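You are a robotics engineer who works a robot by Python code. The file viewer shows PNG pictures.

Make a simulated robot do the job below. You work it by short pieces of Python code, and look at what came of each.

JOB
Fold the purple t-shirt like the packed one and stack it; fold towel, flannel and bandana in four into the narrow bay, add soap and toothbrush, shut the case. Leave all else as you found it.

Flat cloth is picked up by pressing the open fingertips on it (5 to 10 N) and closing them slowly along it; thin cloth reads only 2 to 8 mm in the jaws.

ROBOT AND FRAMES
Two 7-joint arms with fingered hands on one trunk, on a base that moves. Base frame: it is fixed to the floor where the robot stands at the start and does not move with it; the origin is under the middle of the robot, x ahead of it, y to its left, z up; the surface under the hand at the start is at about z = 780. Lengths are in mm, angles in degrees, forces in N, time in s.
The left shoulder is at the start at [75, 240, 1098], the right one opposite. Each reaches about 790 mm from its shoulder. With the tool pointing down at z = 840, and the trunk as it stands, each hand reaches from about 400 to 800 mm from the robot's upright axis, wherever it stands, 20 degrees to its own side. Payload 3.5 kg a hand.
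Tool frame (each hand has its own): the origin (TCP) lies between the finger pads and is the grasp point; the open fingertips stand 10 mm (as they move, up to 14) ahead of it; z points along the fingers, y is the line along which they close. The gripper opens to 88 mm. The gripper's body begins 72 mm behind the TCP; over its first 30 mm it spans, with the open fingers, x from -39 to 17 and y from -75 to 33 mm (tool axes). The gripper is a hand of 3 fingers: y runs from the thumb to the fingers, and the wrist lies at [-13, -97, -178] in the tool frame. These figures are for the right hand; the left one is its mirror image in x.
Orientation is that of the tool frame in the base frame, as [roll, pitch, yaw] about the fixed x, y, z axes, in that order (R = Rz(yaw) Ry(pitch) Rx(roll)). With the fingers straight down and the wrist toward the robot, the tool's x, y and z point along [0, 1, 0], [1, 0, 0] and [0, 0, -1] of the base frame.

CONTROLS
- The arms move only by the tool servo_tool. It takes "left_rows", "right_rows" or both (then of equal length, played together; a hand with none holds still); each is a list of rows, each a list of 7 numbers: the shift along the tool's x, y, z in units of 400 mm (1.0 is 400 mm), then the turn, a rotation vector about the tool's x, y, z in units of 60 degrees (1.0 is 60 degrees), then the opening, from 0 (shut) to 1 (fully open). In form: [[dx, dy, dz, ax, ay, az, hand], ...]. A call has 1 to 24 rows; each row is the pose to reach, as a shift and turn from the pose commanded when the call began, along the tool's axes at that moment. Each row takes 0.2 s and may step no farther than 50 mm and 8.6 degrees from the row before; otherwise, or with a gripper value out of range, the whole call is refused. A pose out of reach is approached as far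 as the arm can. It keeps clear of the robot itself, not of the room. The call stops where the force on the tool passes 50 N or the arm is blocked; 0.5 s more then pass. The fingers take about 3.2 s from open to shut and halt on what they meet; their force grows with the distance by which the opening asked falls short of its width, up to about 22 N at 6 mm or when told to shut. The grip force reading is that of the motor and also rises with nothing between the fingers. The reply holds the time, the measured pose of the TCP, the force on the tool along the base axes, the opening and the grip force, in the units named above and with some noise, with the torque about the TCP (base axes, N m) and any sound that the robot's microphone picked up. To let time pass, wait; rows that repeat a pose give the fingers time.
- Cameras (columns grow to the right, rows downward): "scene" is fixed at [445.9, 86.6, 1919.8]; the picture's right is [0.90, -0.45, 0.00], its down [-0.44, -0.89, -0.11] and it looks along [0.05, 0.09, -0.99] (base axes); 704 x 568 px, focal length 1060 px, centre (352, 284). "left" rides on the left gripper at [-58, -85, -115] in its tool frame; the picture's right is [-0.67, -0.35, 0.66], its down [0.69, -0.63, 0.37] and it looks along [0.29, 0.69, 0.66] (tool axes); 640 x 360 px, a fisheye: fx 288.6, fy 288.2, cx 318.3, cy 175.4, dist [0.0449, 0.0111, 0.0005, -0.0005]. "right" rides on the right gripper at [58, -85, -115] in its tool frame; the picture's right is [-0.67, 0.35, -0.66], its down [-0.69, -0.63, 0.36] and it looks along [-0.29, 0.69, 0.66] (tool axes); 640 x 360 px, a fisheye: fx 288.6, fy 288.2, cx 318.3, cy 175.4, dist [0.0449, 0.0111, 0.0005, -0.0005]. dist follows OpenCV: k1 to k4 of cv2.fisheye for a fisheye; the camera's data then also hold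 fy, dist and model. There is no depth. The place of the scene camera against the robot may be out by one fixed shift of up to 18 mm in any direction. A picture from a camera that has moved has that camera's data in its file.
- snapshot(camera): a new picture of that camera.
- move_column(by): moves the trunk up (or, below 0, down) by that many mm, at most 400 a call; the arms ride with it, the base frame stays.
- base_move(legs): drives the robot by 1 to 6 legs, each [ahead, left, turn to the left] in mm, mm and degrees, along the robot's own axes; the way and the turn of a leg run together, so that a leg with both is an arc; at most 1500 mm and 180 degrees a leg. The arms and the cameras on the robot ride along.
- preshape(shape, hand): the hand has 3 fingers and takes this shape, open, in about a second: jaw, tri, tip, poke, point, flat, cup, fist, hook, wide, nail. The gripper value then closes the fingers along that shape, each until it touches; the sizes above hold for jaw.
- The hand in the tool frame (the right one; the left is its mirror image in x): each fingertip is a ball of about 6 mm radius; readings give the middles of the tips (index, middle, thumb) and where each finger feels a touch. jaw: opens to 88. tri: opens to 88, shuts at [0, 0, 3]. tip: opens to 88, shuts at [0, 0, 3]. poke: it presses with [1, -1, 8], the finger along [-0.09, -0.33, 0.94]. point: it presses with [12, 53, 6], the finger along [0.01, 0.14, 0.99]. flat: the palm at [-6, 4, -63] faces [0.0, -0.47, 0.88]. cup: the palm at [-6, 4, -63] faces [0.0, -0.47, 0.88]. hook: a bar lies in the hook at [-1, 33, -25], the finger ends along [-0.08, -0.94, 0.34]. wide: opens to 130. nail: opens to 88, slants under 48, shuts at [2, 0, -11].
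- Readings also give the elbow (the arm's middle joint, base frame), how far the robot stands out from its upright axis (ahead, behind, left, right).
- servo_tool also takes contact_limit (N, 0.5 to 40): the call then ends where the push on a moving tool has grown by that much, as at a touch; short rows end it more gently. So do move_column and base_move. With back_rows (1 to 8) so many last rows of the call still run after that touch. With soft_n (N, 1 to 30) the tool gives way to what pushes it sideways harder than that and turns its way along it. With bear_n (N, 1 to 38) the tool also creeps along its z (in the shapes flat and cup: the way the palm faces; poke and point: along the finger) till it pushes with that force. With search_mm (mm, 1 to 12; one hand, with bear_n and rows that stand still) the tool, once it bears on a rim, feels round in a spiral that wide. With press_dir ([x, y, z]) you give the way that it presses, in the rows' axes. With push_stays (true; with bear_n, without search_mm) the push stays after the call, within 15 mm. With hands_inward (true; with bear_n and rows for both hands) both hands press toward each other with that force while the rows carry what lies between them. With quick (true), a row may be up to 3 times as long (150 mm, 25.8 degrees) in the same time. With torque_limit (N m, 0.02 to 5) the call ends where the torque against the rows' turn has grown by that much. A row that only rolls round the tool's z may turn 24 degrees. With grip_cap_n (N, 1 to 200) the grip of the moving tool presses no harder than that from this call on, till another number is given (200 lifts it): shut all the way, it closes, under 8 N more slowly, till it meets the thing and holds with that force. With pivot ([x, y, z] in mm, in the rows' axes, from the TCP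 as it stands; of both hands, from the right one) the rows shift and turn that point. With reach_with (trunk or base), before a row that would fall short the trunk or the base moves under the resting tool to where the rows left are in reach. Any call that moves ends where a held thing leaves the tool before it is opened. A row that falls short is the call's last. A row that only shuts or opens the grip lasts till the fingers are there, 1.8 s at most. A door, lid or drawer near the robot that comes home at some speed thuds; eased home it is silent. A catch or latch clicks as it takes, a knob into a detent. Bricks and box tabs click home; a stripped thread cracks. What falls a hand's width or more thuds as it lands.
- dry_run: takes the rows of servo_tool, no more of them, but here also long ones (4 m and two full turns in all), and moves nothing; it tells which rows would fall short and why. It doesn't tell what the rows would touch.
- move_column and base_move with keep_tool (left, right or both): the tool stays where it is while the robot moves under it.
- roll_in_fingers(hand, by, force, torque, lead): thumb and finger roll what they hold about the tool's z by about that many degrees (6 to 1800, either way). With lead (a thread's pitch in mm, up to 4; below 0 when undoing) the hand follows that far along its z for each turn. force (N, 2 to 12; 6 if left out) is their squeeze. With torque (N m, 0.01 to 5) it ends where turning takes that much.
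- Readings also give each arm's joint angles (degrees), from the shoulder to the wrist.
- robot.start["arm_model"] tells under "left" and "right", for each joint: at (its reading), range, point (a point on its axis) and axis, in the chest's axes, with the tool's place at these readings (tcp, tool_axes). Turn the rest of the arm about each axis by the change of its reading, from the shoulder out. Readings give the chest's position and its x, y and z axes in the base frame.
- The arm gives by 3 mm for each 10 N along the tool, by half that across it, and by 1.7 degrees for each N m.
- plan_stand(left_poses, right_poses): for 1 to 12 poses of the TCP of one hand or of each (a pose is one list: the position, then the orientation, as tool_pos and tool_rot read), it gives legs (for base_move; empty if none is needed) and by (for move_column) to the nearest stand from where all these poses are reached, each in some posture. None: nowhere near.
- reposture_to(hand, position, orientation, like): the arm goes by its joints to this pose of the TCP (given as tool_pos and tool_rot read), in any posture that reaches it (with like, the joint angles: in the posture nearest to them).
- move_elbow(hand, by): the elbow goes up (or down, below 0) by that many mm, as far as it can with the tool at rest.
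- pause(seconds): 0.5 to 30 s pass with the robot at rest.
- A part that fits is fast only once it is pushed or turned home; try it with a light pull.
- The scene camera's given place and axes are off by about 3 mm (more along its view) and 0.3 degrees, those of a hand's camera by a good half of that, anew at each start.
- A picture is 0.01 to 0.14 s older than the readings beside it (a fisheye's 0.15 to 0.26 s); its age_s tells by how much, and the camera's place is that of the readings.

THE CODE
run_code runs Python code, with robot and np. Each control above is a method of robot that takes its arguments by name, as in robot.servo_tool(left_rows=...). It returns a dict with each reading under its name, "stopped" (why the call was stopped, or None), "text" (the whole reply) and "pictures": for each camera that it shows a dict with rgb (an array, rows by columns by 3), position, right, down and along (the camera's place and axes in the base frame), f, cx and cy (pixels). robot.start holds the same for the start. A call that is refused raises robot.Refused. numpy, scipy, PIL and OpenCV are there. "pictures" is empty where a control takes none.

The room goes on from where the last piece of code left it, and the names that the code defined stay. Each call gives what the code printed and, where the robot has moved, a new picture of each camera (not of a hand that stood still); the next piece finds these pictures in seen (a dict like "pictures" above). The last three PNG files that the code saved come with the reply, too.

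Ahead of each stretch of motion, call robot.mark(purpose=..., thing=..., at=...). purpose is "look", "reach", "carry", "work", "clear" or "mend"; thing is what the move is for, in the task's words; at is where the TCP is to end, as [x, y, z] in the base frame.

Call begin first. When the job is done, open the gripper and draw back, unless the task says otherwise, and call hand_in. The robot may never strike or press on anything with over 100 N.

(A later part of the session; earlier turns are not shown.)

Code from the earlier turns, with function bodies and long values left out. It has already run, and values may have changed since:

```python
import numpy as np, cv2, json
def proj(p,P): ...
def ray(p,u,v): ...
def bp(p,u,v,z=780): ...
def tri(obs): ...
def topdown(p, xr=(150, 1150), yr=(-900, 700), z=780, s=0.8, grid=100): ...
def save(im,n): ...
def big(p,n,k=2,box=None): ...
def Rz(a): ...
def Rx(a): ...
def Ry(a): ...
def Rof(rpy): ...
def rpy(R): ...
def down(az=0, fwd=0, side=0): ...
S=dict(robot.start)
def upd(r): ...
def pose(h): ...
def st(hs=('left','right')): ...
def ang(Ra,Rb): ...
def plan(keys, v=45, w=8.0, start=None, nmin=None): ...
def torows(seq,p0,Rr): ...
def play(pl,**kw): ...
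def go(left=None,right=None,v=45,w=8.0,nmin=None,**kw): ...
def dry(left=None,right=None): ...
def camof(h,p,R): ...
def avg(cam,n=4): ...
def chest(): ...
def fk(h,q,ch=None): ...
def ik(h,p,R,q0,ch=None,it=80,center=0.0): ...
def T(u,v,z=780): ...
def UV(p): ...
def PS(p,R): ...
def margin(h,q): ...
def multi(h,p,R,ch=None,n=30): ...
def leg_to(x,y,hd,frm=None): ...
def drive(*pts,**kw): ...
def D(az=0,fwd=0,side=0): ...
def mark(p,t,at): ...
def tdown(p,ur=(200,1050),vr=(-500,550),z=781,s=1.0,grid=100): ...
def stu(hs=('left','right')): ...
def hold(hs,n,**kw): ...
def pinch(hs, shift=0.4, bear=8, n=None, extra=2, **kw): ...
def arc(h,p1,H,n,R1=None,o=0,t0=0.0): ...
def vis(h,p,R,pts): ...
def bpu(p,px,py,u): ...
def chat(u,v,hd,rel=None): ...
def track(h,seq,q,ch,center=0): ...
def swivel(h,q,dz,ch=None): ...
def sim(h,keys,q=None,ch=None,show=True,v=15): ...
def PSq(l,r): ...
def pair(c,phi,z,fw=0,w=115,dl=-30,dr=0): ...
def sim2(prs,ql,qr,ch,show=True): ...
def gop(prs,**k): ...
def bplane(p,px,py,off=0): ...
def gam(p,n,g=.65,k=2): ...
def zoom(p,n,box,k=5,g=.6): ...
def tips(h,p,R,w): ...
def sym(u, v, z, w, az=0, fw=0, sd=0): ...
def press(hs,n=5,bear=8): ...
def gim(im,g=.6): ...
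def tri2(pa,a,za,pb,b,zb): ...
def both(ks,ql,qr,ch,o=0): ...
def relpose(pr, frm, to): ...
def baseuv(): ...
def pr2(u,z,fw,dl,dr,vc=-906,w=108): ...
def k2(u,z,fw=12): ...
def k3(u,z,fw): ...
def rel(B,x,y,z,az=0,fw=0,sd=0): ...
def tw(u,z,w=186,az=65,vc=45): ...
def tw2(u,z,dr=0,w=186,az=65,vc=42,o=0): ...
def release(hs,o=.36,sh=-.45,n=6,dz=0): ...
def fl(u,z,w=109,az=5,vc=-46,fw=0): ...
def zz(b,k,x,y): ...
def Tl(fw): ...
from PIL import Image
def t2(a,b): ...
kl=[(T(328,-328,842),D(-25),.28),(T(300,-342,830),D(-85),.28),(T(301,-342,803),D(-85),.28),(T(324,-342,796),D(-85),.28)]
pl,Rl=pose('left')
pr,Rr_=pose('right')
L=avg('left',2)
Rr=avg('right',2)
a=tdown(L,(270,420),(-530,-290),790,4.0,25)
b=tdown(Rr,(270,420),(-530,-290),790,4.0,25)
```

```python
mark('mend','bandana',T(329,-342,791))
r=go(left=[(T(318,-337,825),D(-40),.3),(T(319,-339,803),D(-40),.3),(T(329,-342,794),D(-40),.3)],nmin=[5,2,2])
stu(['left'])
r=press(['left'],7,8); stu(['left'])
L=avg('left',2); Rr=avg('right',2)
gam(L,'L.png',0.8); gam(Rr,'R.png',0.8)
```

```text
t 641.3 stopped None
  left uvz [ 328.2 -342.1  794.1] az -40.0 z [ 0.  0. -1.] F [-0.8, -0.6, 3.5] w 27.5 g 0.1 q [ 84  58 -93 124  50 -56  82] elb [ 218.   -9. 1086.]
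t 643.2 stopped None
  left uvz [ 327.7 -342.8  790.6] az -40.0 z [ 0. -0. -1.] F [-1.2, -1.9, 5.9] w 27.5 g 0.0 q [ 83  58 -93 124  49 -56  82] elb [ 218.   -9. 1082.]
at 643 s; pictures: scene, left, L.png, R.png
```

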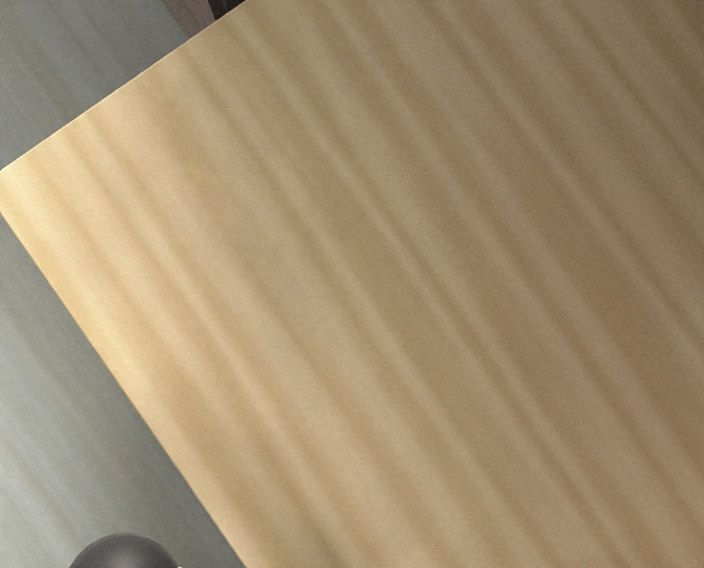

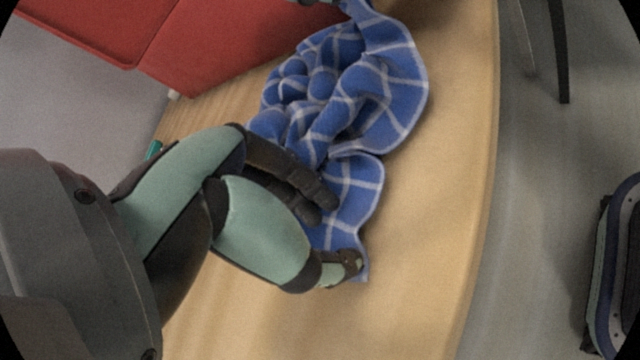

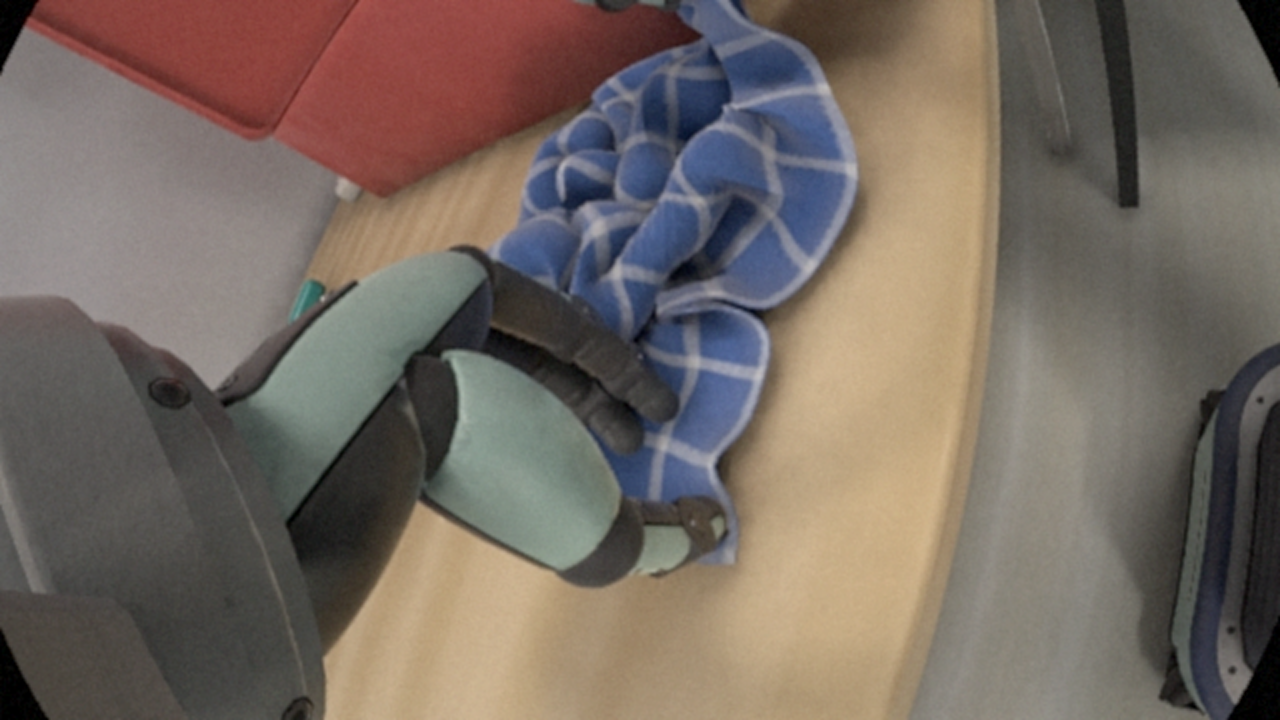

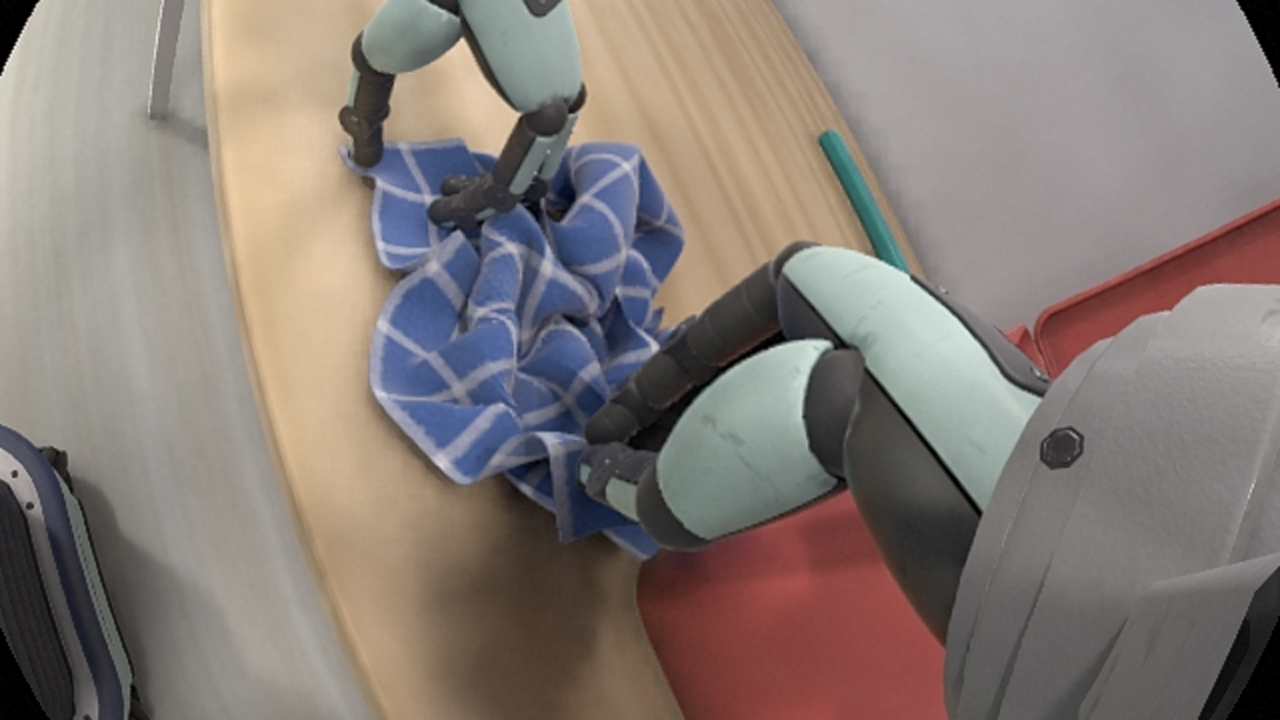

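```python
r=press(['left'],3,8); stu(['left'])
r=pinch(['left'],0.4,8); stu(['left'])
```

```text
t 644.3 stopped None
  left uvz [ 328.  -342.4  790.7] az -40.0 z [ 0.  0. -1.] F [-0.3, -0.5, 8.0] w 27.5 g 0.0 q [ 83  58 -93 124  49 -56  82] elb [ 218.   -9. 1082.]
STOPPED: stopped in row 9 (left hand): the held thing left the tool; the commanded pose is now the measured one
t 646.5 stopped stopped in row 9 (left hand): the held thing left the tool; the commanded pose is now the measured one
  left uvz [ 335.4 -349.7  790.2] az -40.0 z [ 0.  0. -1.] F [0.7, -0.7, 7.0] w 0.0 g 0.1 q [ 83  56 -92 122  50 -56  82] elb [ 223.  -16. 1081.]
at 646 s; pictures: scene, left
```

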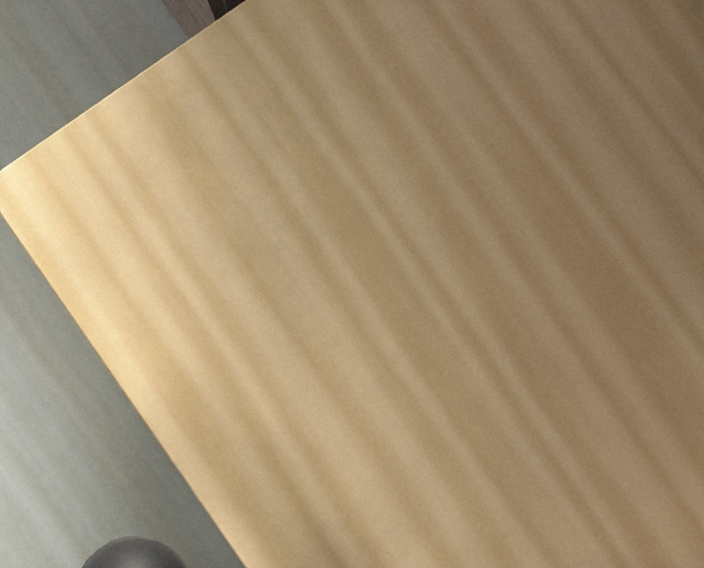

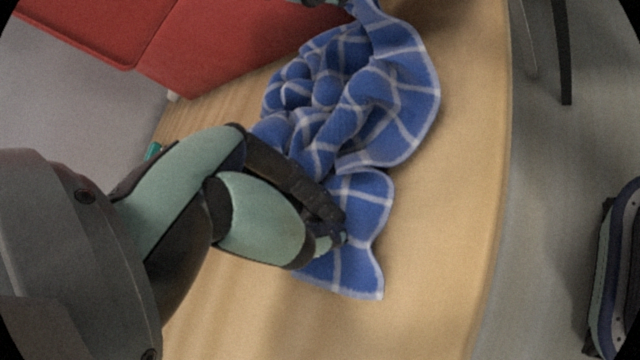

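```python
L=avg('left',3); Rr=avg('right',3)
zoom(L,'L.png',(260,140,440,320),5,0.7); zoom(Rr,'R.png',(150,20,330,200),5,0.7)
print(S['text'][:2500])
```

```text
time: 646.5
left_tool_pos: [386.5, -292.3, 790.2]
left_tool_rot: [179.9, -0.1, 59.1]
left_wrist_force: [0.7, -0.7, 7.0]
left_mean force: [-1.94, -1.96, 5.53]
left_wrist_torque: [0.27, -0.32, 0.11]
left_gripper_width: 0.0
left_gripper_force: 0.1
left_shape: jaw
left_fingertips: [[-5.6, 6.2, 2.9], [10.4, 3.7, 2.9], [-0.1, -3.3, 2.6]]
left_joint angles: [83.4, 56.3, -92.5, 122.1, 50.4, -56.0, 81.7]
left_elbow: [223.0, 20.0, 1081.0]
right_tool_pos: [392.1, -413.7, 846.5]
right_tool_rot: [-179.9, 0.2, 131.5]
right_wrist_force: [0.1, 0.5, 0.2]
right_mean force: [0.1, 0.48, 0.2]
right_wrist_torque: [0.09, -0.07, -0.01]
right_gripper_width: 7.1
right_gripper_force: 21.6
right_shape: jaw
right_fingertips: [[1.6, 8.2, 2.3], [-9.4, 9.1, 2.0], [-1.2, -2.6, 0.0]]
right_joint angles: [80.7, 53.8, -78.4, 128.8, 63.7, -79.0, 92.4]
right_elbow: [356.0, -770.0, 1070.0]
left joints allow a turn about the tool's z of: [30.0, -70.0]
trunk travel left (down, up): [-183.0, 272.0]
robot x, y, heading: [-47.6, -434.2, 9.4]
stands out: [490.0, 260.0, 480.0, 460.0]
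chest position: [-15.1, -428.9, 1103.1]
chest axes: [[0.9676, 0.1574, -0.1973], [-0.1606, 0.987, -0.0001], [0.1948, 0.0318, 0.9803]]
stops so far: 1
stopped in row 9 (left hand): the held thing left the tool; the commanded pose is now the measured one
at 646 s; pictures: L.png, R.png
```

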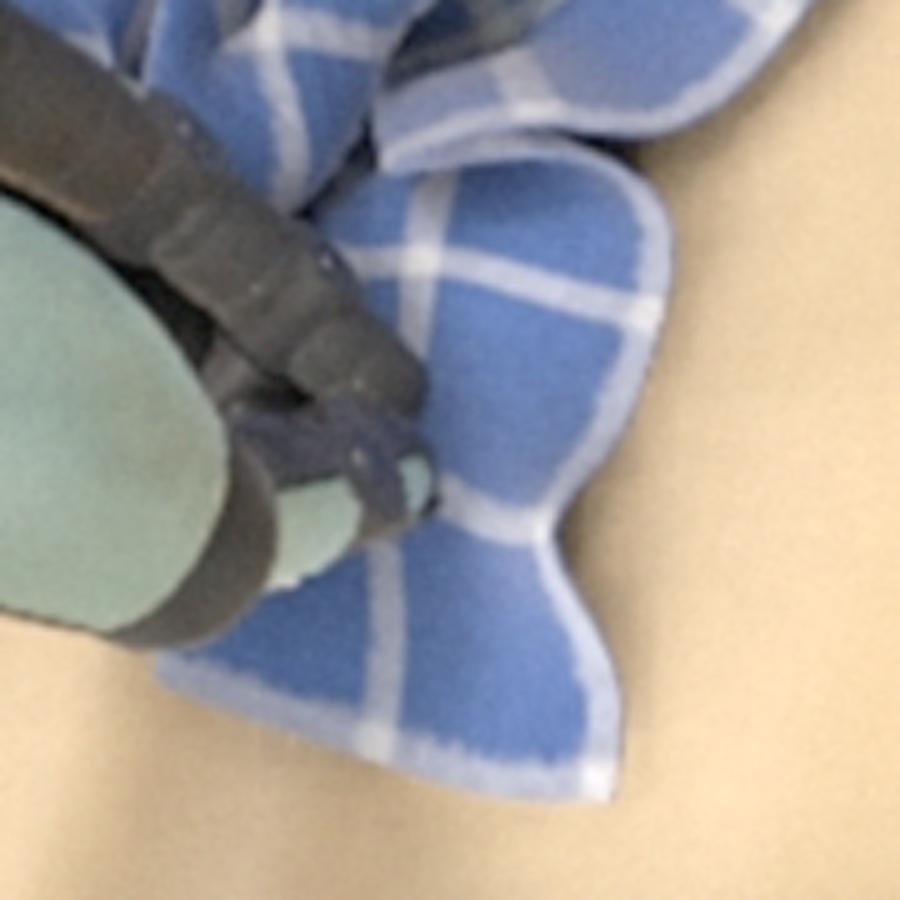

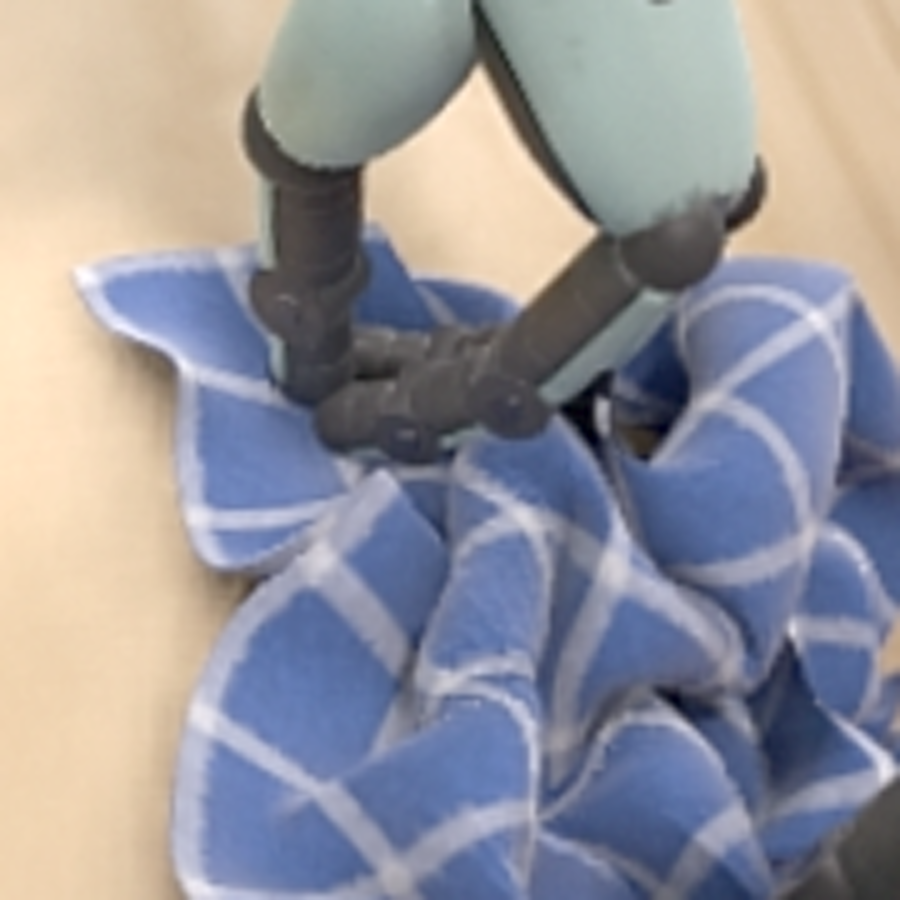

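```python
for n,a_,b_ in [('b3',(260+605/5,140+795/5),(150+78/5,20+272/5)),('edge2',(260+540/5,140+530/5),(150+182/5,20+368/5)),('edge3',(260+655/5,140+312/5),(150+192/5,20+520/5)),('edge1',(260+375/5,140+748/5),(150+230/5,20+255/5))]:
    x=tri([(L,)+a_,(Rr,)+b_]); print(n,UV(x[0]).round(1),x[1])
print(UV(D(0,6)[:,1]),UV(D(0,6)[:,2]))
```

```text
b3 [ 301.5 -322.4  779. ] [0. 0.]
edge2 [ 312.3 -345.5  785.7] [0.4 0.4]
edge3 [ 309.1 -369.8  781.1] [0. 0.]
edge1 [ 329.  -318.8  780.1] [0.1 0.1]
[1.  0.  0.1] [ 0.1  0.  -1. ]
at 646 s; pictures: none, as the robot has not moved
```

```python
mark('mend','bandana',T(325,-303,805))
p,Rl=pose('left')
r=go(left=[(T(330,-310,790.2),Rl,0)],v=12,bear_n=6); stu(['left'])
r=go(left=[(T(329,-309,803),D(-40,2),0.0),(T(320,-304,808),D(-42,6),.33)],nmin=[1,5]); stu(['left'])
L=avg('left',3); Rr=avg('right',3)
zoom(L,'L.png',(260,140,440,320),5,0.7); zoom(Rr,'R.png',(130,0,310,180),5,0.7)
```

```text
t 647.7 stopped None
  left uvz [ 329.9 -310.4  790. ] az -40.1 z [ 0.  0. -1.] F [0.0, -1.3, 6.1] w 0.0 g 21.9 q [ 81  64 -93 125  49 -51  77] elb [ 200.   16. 1090.]
t 649.4 stopped None
  left uvz [ 320.3 -303.2  807. ] az -41.9 z [ 0.08 -0.06 -1.  ] F [-1.4, -2.2, 1.8] w 25.2 g 0.0 q [ 78  69 -90 131  40 -48  78] elb [ 177.   38. 1090.]
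at 649 s; pictures: scene, left, L.png, R.png
```

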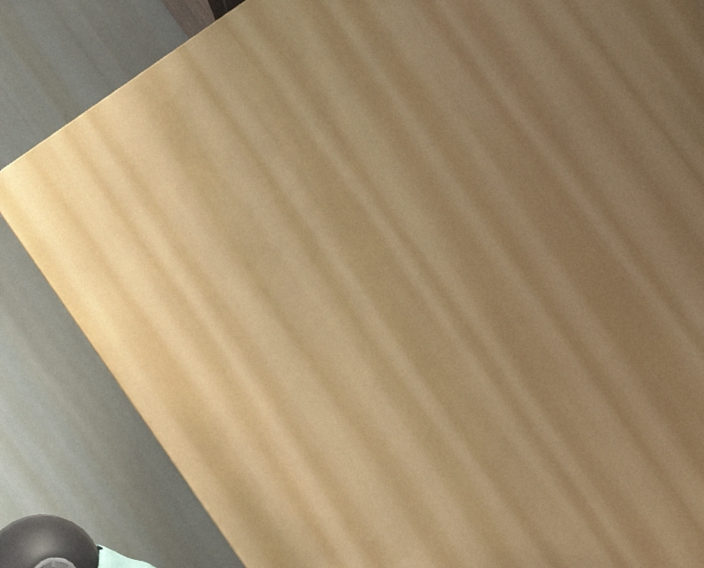

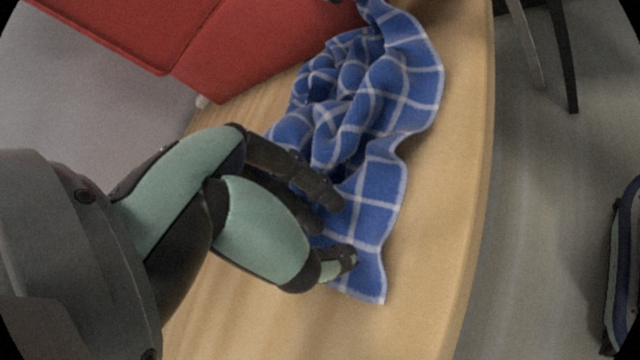

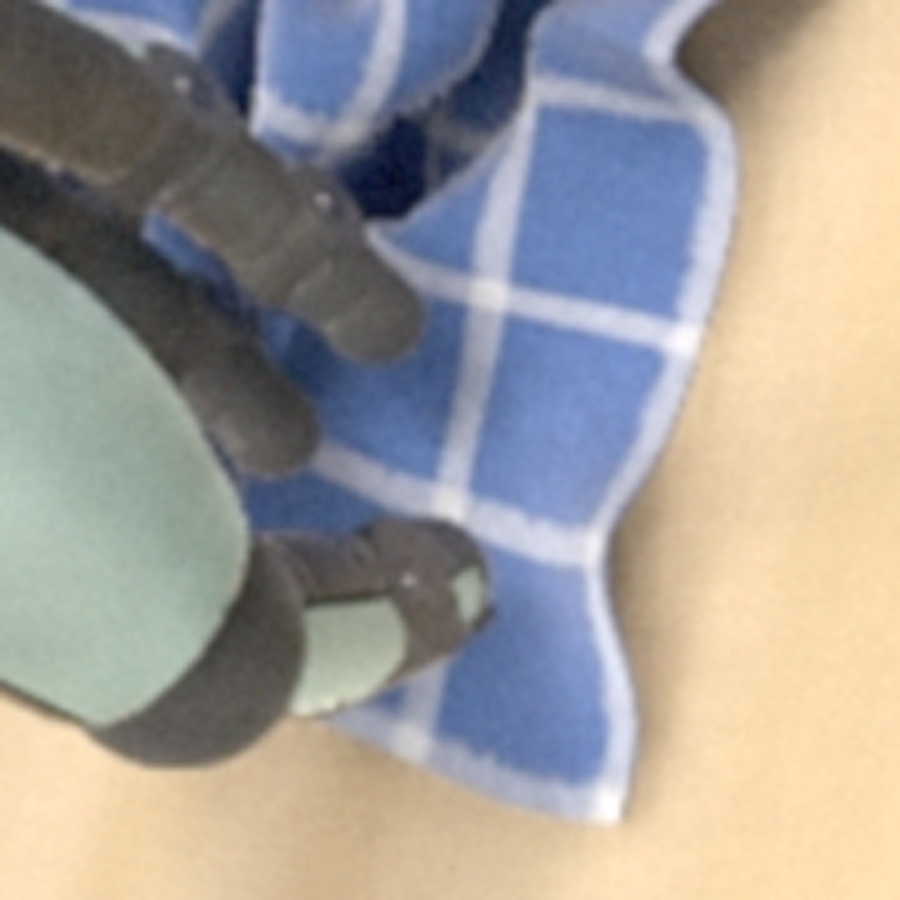

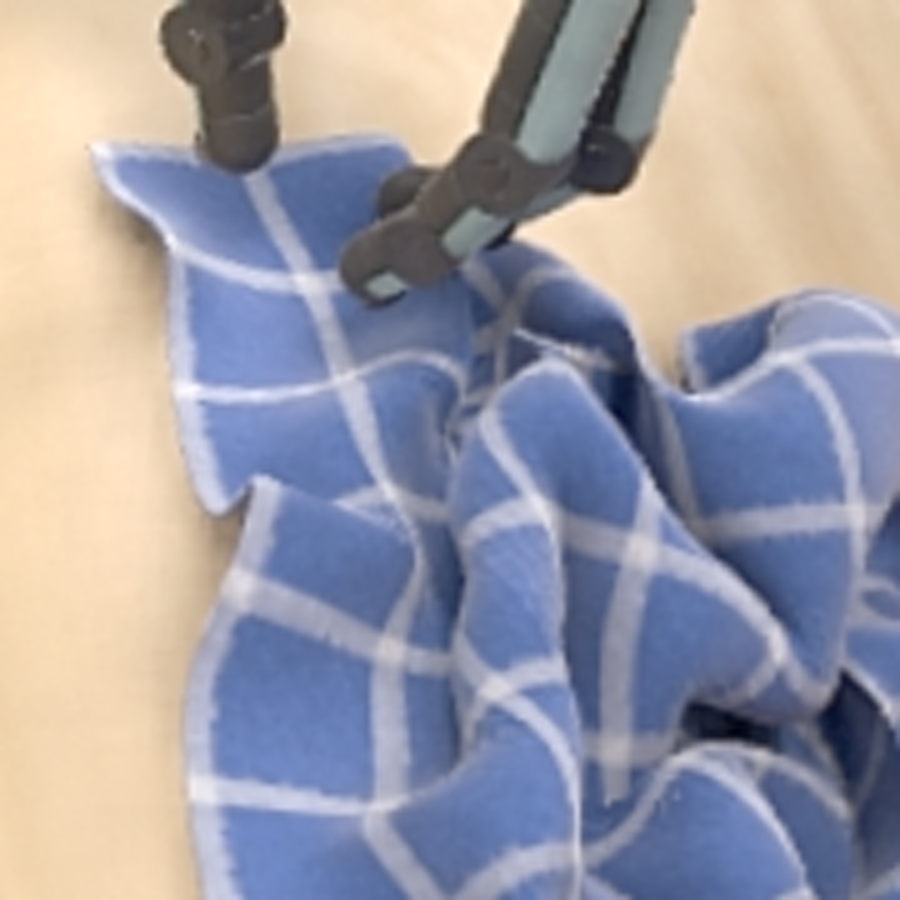

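```python
PP={}
for n,a_,b_ in [('b3',(260+612/5,140+815/5),(130+93/5,0+148/5)),('edge2',(260+595/5,140+550/5),(130+175/5,248/5)),('edge3',(260+685/5,140+338/5),(130+183/5,392/5)),('c11',(260+452/5,140+502/5),(130+308/5,283/5)),('c12',(260+490/5,140+297/5),(130+345/5,377/5))]:
    x=tri([(L,)+a_,(Rr,)+b_]); print(n,UV(x[0]).round(1),x[1]); PP[n]=UV(x[0])
print(S['left_fingertips'])
```

```text
b3 [ 294.4 -273.3  779.2] [0.3 0.3]
edge2 [ 303.5 -300.1  783.7] [0. 0.]
edge3 [ 301.8 -326.4  779.5] [0.3 0.3]
c11 [ 328.4 -302.9  780.4] [0. 0.]
c12 [ 327.2 -327.9  786. ] [0. 0.]
[[-6.2, 20.4, 4.3], [10.8, 18.9, 3.2], [0.9, -20.3, 0.6]]
at 649 s; pictures: none, as the robot has not moved
```

```python
r=go(left=[(T(319,-299,791.5),D(-48,5),.33)],nmin=[3]); stu(['left'])
r=press(['left'],8,10); stu(['left']); print(S['left_mean force'],S['left_fingertips']); print([l for l in S['text'].split('\n') if 'touch' in l])
```

```text
t 650.5 stopped None
  left uvz [ 318.5 -298.8  792. ] az -48.0 z [ 0.07 -0.05 -1.  ] F [-0.6, -0.3, 5.7] w 30.3 g 0.1 q [ 78  70 -93 128  40 -40  69] elb [ 176.   40. 1091.]
t 652.6 stopped None
  left uvz [ 318.9 -298.9  792.2] az -48.0 z [ 0.07 -0.05 -1.  ] F [-0.7, 0.5, 11.3] w 28.9 g 0.1 q [ 78  69 -93 128  40 -40  68] elb [ 177.   38. 1091.]
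[-0.11, 0.23, 9.98] [[-4.8, 19.4, 3.1], [9.5, 21.5, 4.1], [0.3, -21.4, 3.0]]
['left_touch: [-, -, [-2.4, -23.4, 10.8]]']
at 653 s; pictures: scene, left
```

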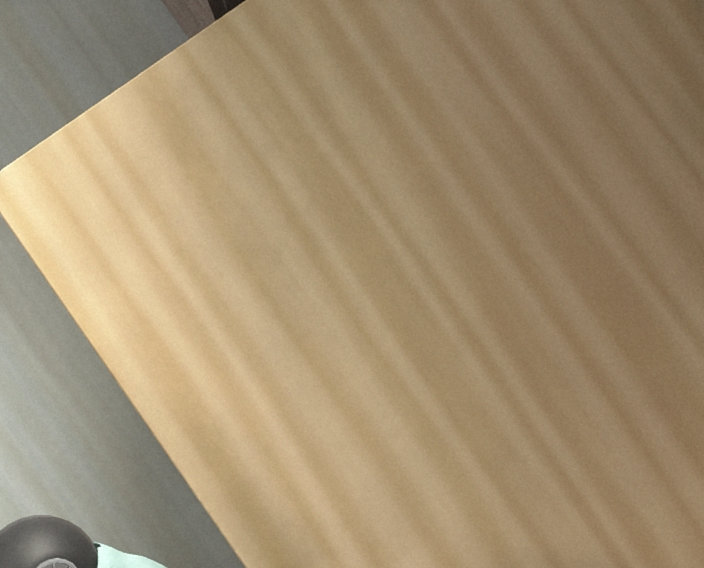

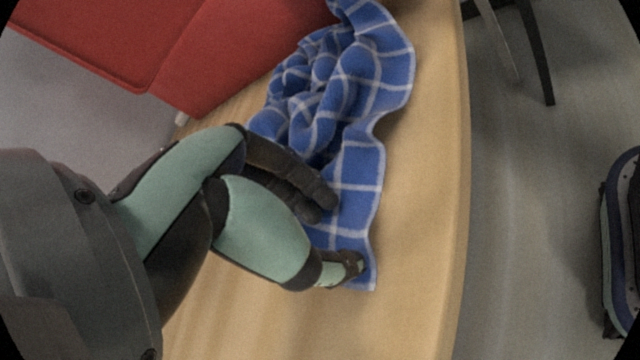

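```python
def tch(h='left'): print([l for l in S['text'].split('\n') if h+'_touch' in l], S.get(h+'_mean force'))
p,Rl=pose('left')
k=(p,D(-48,1.5),.33)
r=play({'left':[(p,D(-48,3),.33),k,k,k,k]},bear_n=10); stu(['left']); tch()
```

```text
t 654.0 stopped None
  left uvz [ 319.2 -299.6  790.7] az -48.1 z [ 0.02 -0.02 -1.  ] F [-1.7, -3.5, 8.4] w 30.6 g 0.1 q [ 82  68 -96 126  47 -40  66] elb [ 186.   30. 1100.]
[] [-1.3, -3.18, 8.36]
at 654 s; pictures: scene, left
```

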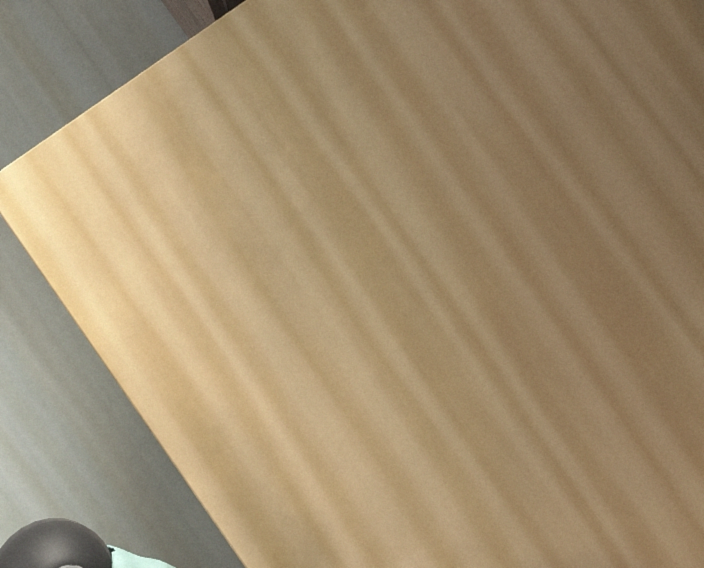

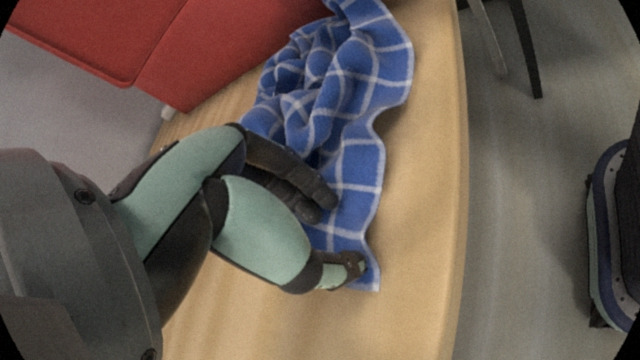

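```python
r=pinch(['left'],0.3,10,n=10); stu(['left']); tch()
L=avg('left',3); Rr=avg('right',3)
zoom(L,'L.png',(260,140,440,320),5,0.7); zoom(Rr,'R.png',(130,0,310,180),5,0.7)
```

```text
t 658.8 stopped None
  left uvz [ 325.7 -306.   788.9] az -48.0 z [ 0.02 -0.03 -1.  ] F [-0.6, -1.1, 9.6] w 4.1 g 22.1 q [ 82  66 -95 124  47 -41  66] elb [ 192.   25. 1097.]
[] [-1.11, -1.45, 9.96]
at 659 s; pictures: scene, left, L.png, R.png
```

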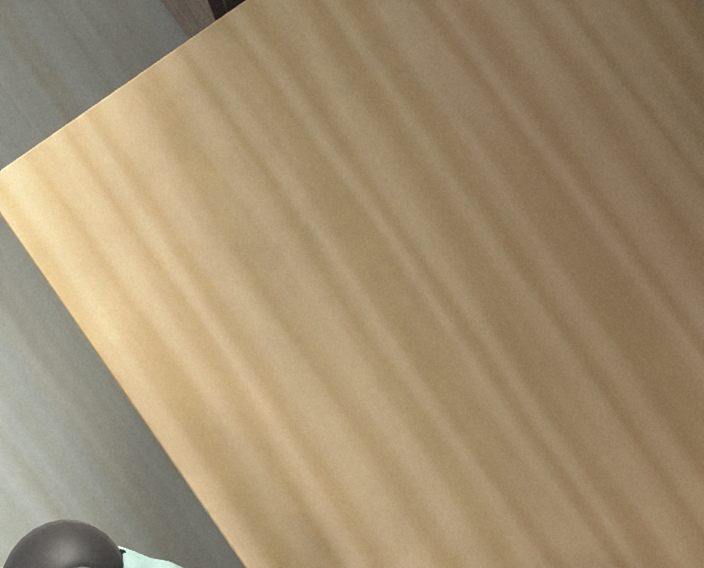

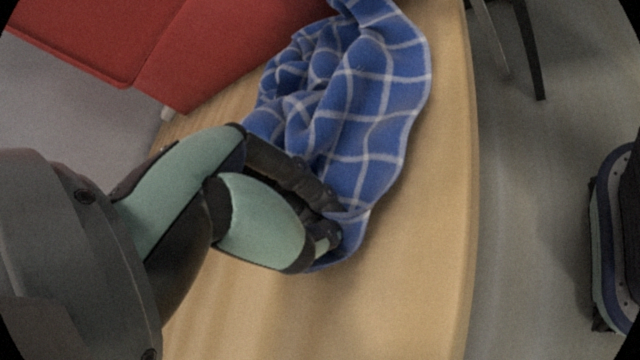

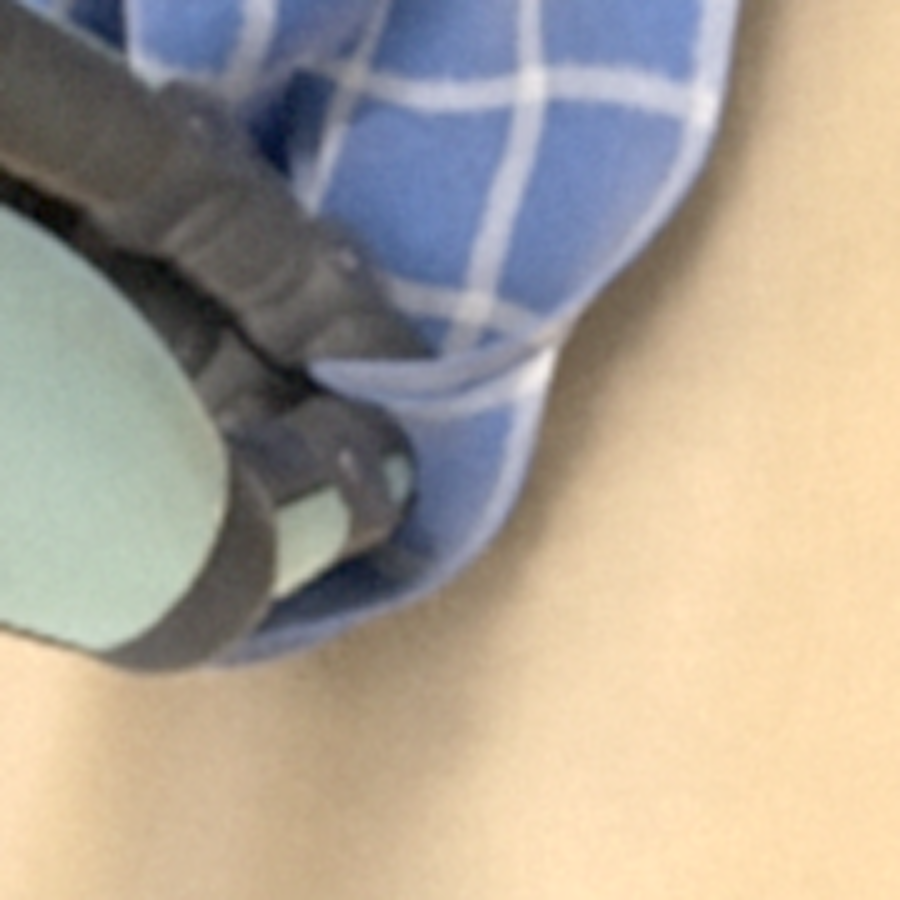

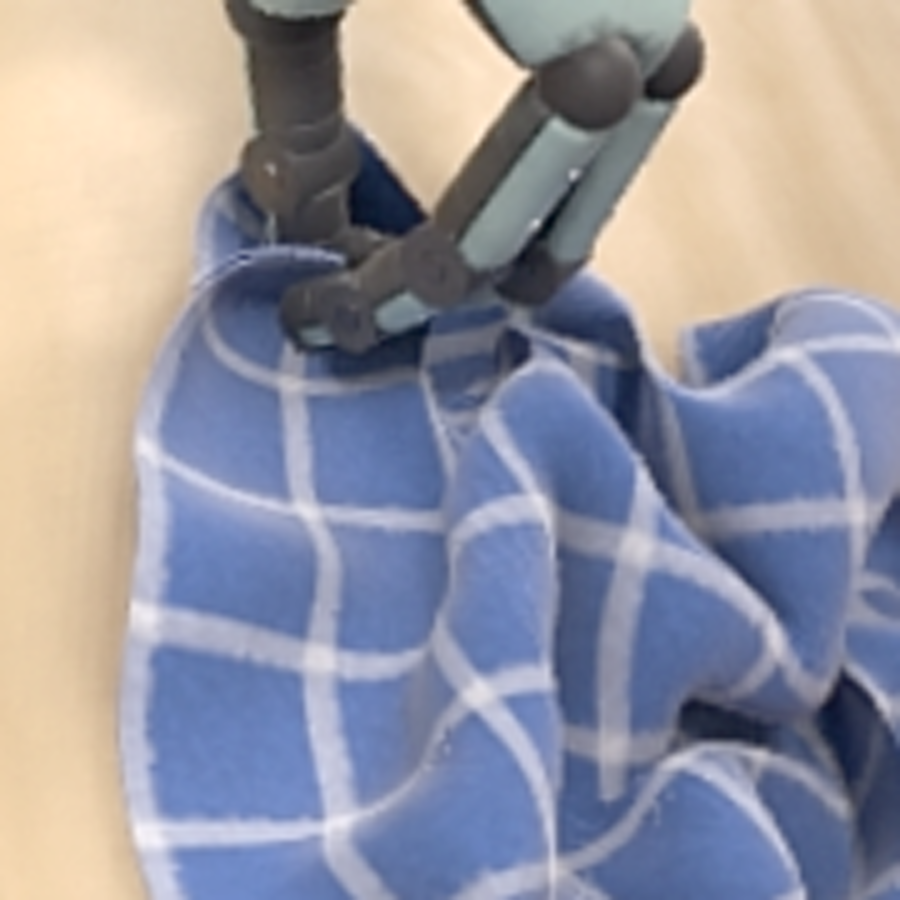

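```python
mark('carry','bandana',T(350,-360,1110))
p,Rl=pose('left')
r=go(left=[(p+[0,0,15],Rl,0),(T(326,-300,860),D(-46,0),0),(T(350,-265,1110),D(-45,-5),0)],
     right=[(pose('right')[0],pose('right')[1],0),(T(322,-468,865),D(35),0),(T(350,-455,1110),D(45,-5),0)],v=30,nmin=[2,3,8])
stu()
L=avg('left',3); Rr=avg('right',3)
gam(L,'L.png',0.8); gam(Rr,'R.png',0.8)
```

```text
t 662.4 stopped None
  left uvz [ 349.2 -265.8 1107.5] az -45.2 z [-0.07  0.05 -1.  ] F [-0.3, -1.5, -0.3] w 4.1 g 22.1 q [129  82 -91 115 133 -72  35] elb [ 124.   30. 1267.]
  right uvz [ 350.4 -454.2 1109.8] az 45.0 z [-0.05 -0.07 -1.  ] F [1.4, -0.1, 2.0] w 6.1 g 22.0 q [114  58 -65 108 124 -89  61] elb [ 222. -790. 1232.]
at 663 s; pictures: scene, right, left, L.png, R.png
```

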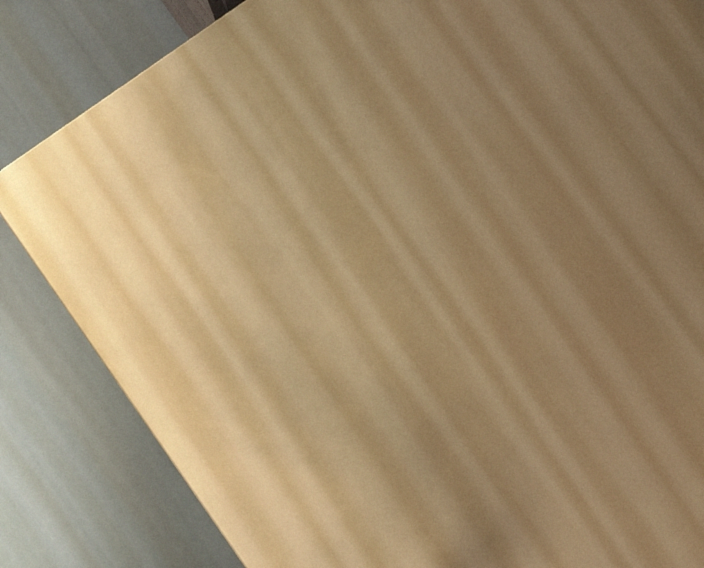

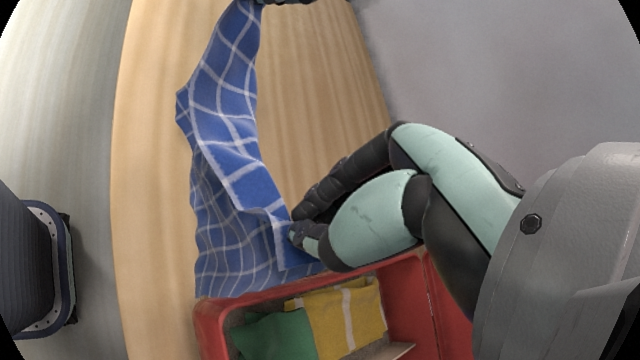

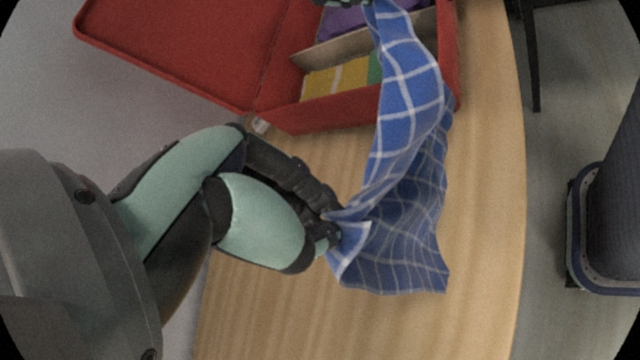

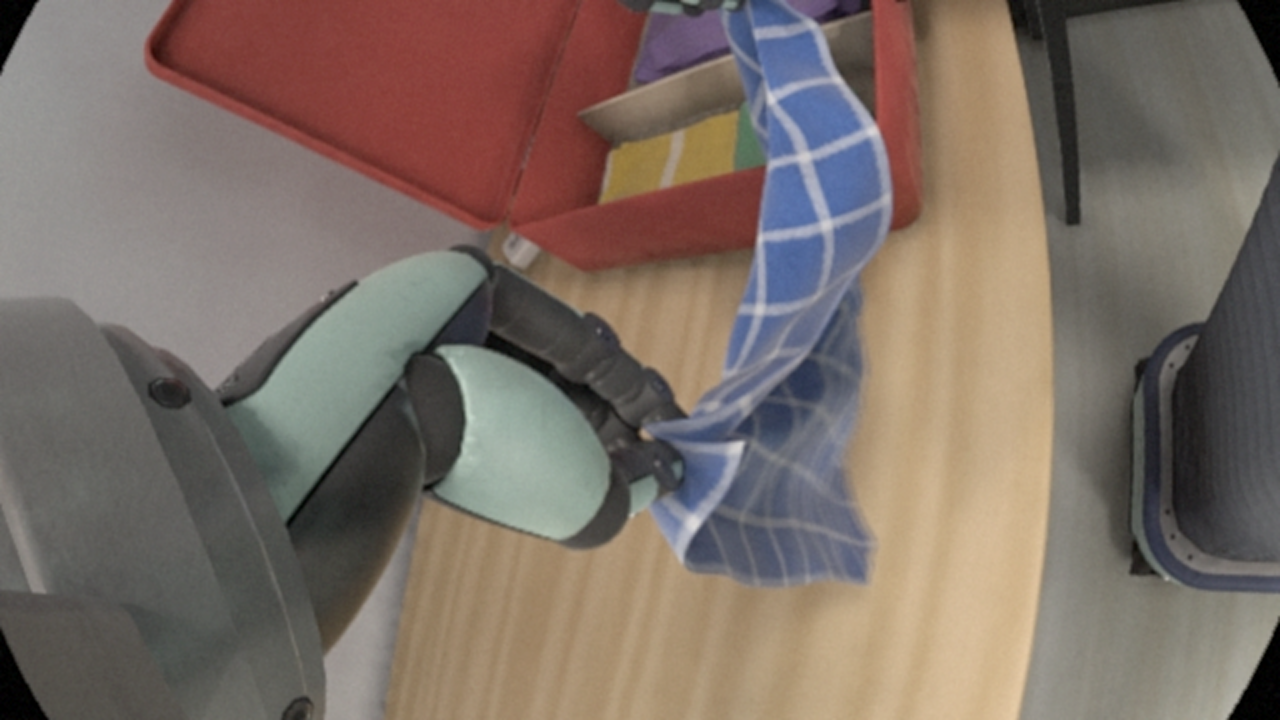

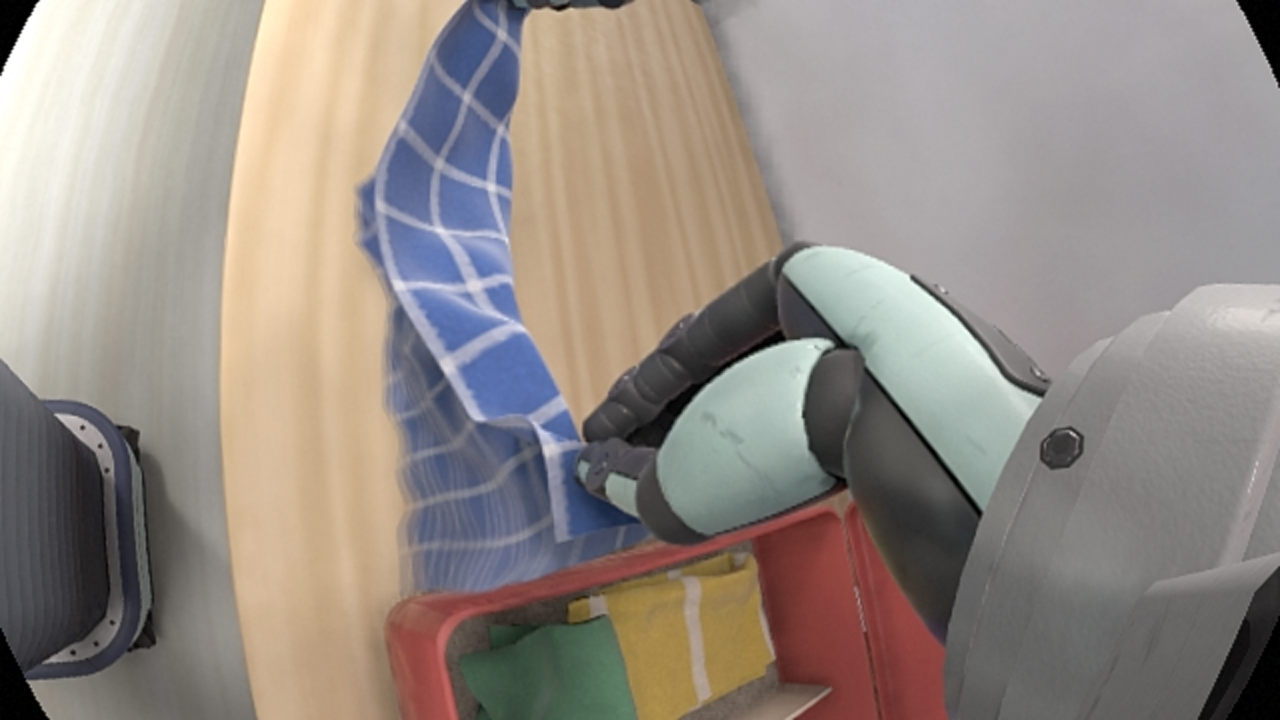

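```python
import time; time.sleep(1.5)
L=avg('left',3); Rr=avg('right',3)
zoom(L,'L.png',(290,0,490,310),4,0.7); zoom(Rr,'R.png',(150,0,350,310),4,0.7)
```

```text
at 665 s; pictures: L.png, R.png
```

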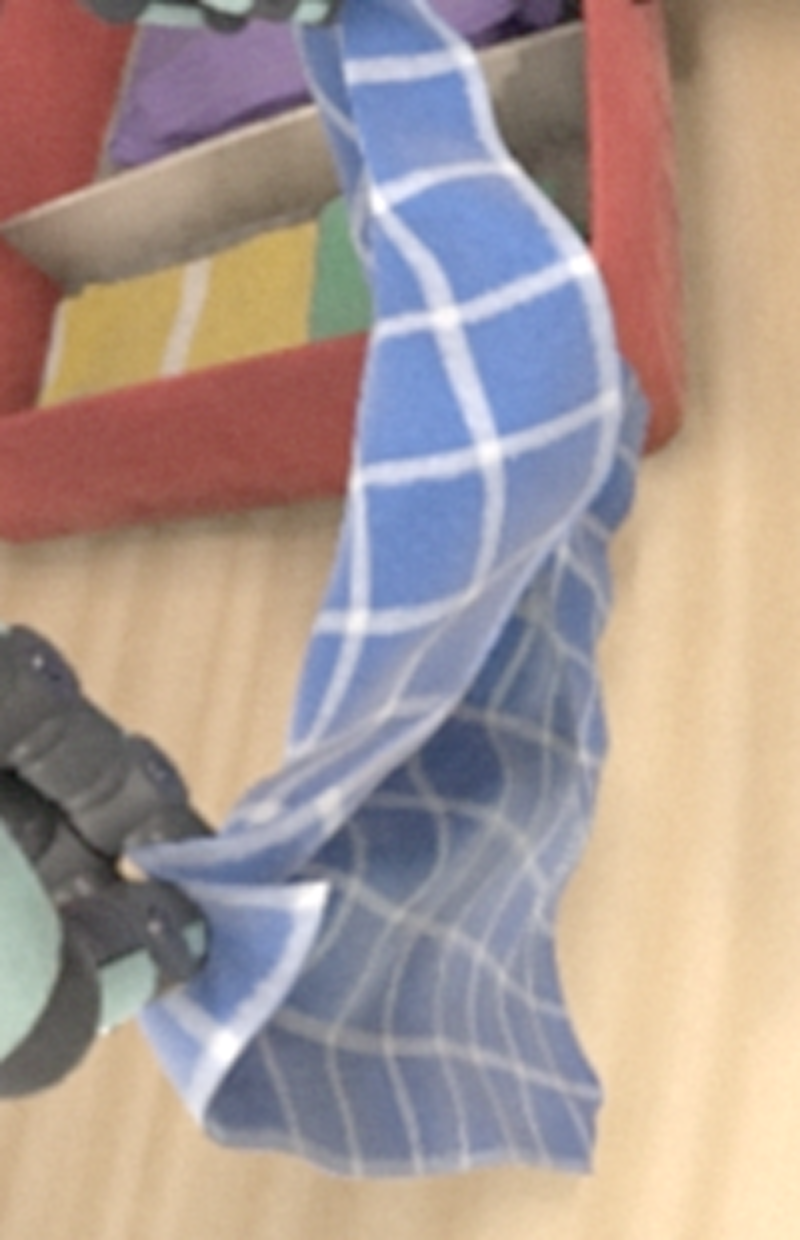

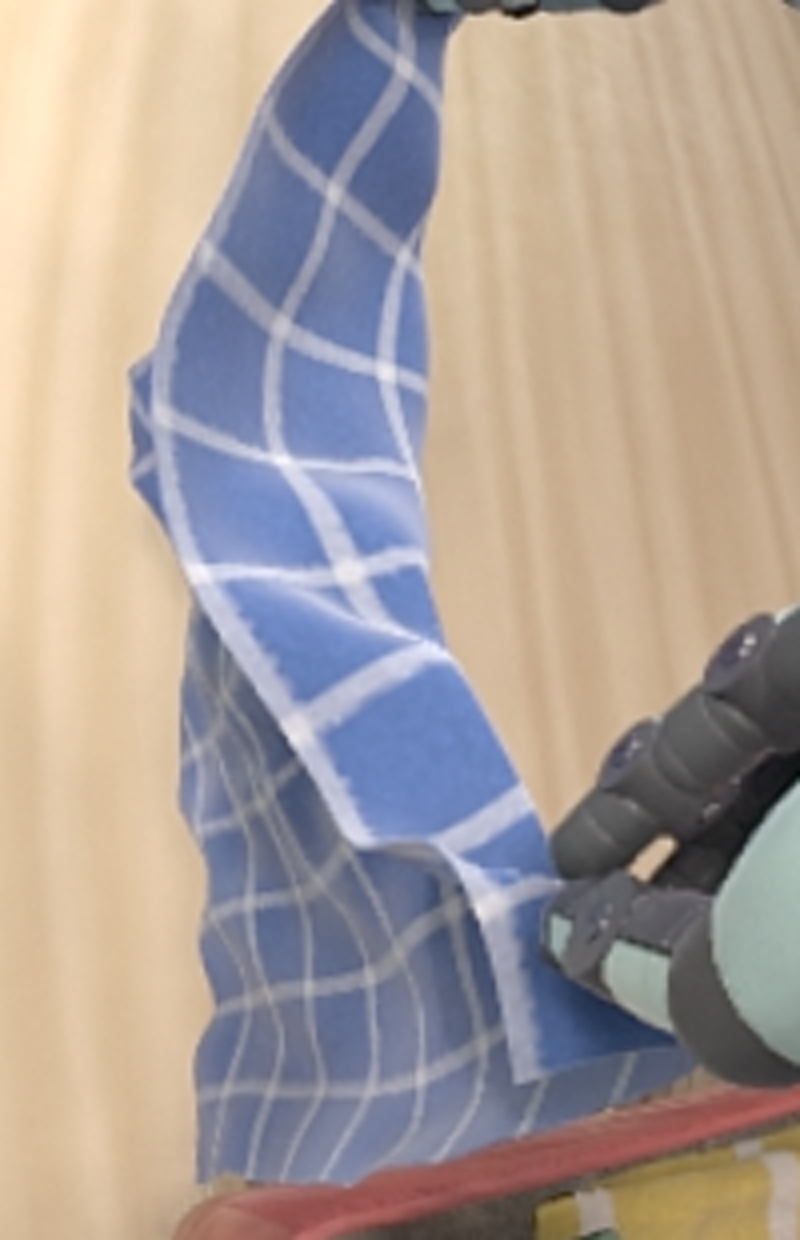

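```python
def tz(a,b): 
    x=tri([(L,290+a[0]/4,a[1]/4),(Rr,150+b[0]/4,b[1]/4)]); return UV(x[0]).round(1),x[1]
pts=[]
for a_,b_ in [((465,60),(445,845)),((510,165),(300,730)),((585,265),(200,575)),((610,400),(160,410)),((560,540),(207,255)),((440,710),(272,110))]:
    x=tz(a_,b_); print(x); pts.append(x[0])
print(np.linalg.norm(np.diff(pts,axis=0),axis=1))
for a_,b_ in [((447,317),(348,573)),((488,452),(283,460)),((482,595),(283,328)),((398,705),(335,195))]:
    print(tz(a_,b_))
print('low corner',tz((590,1170),(132,375)), tz((600,1095),(135,480)))
```

```text
(array([ 335.2, -438.1, 1082.2]), array([4.9, 4.9]))
(array([ 325.4, -416. , 1069.3]), array([0., 0.]))
(array([ 311.5, -389.6, 1066.5]), array([0.2, 0.2]))
(array([ 306.2, -359.7, 1066.7]), array([0.4, 0.4]))
(array([ 312. , -331.1, 1074. ]), array([0.2, 0.2]))
(array([ 322.8, -300.6, 1084. ]), array([1.5, 1.5]))
[27.40182476 29.96681498 30.36675814 30.0813896  33.86576442]
(array([ 339.6, -385.9, 1064. ]), array([0.1, 0.1]))
(array([ 333. , -359.8, 1055.4]), array([0.4, 0.4]))
(array([ 332.9, -330.9, 1056.4]), array([0.9, 0.9]))
(array([ 339.2, -306.4, 1070.6]), array([0.8, 0.8]))
low corner (array([ 351.9, -224.4,  876.1]), array([0., 0.])) (array([ 362.9, -246.5,  838.5]), array([0.1, 0.1]))
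at 665 s; pictures: none, as the robot has not moved
```

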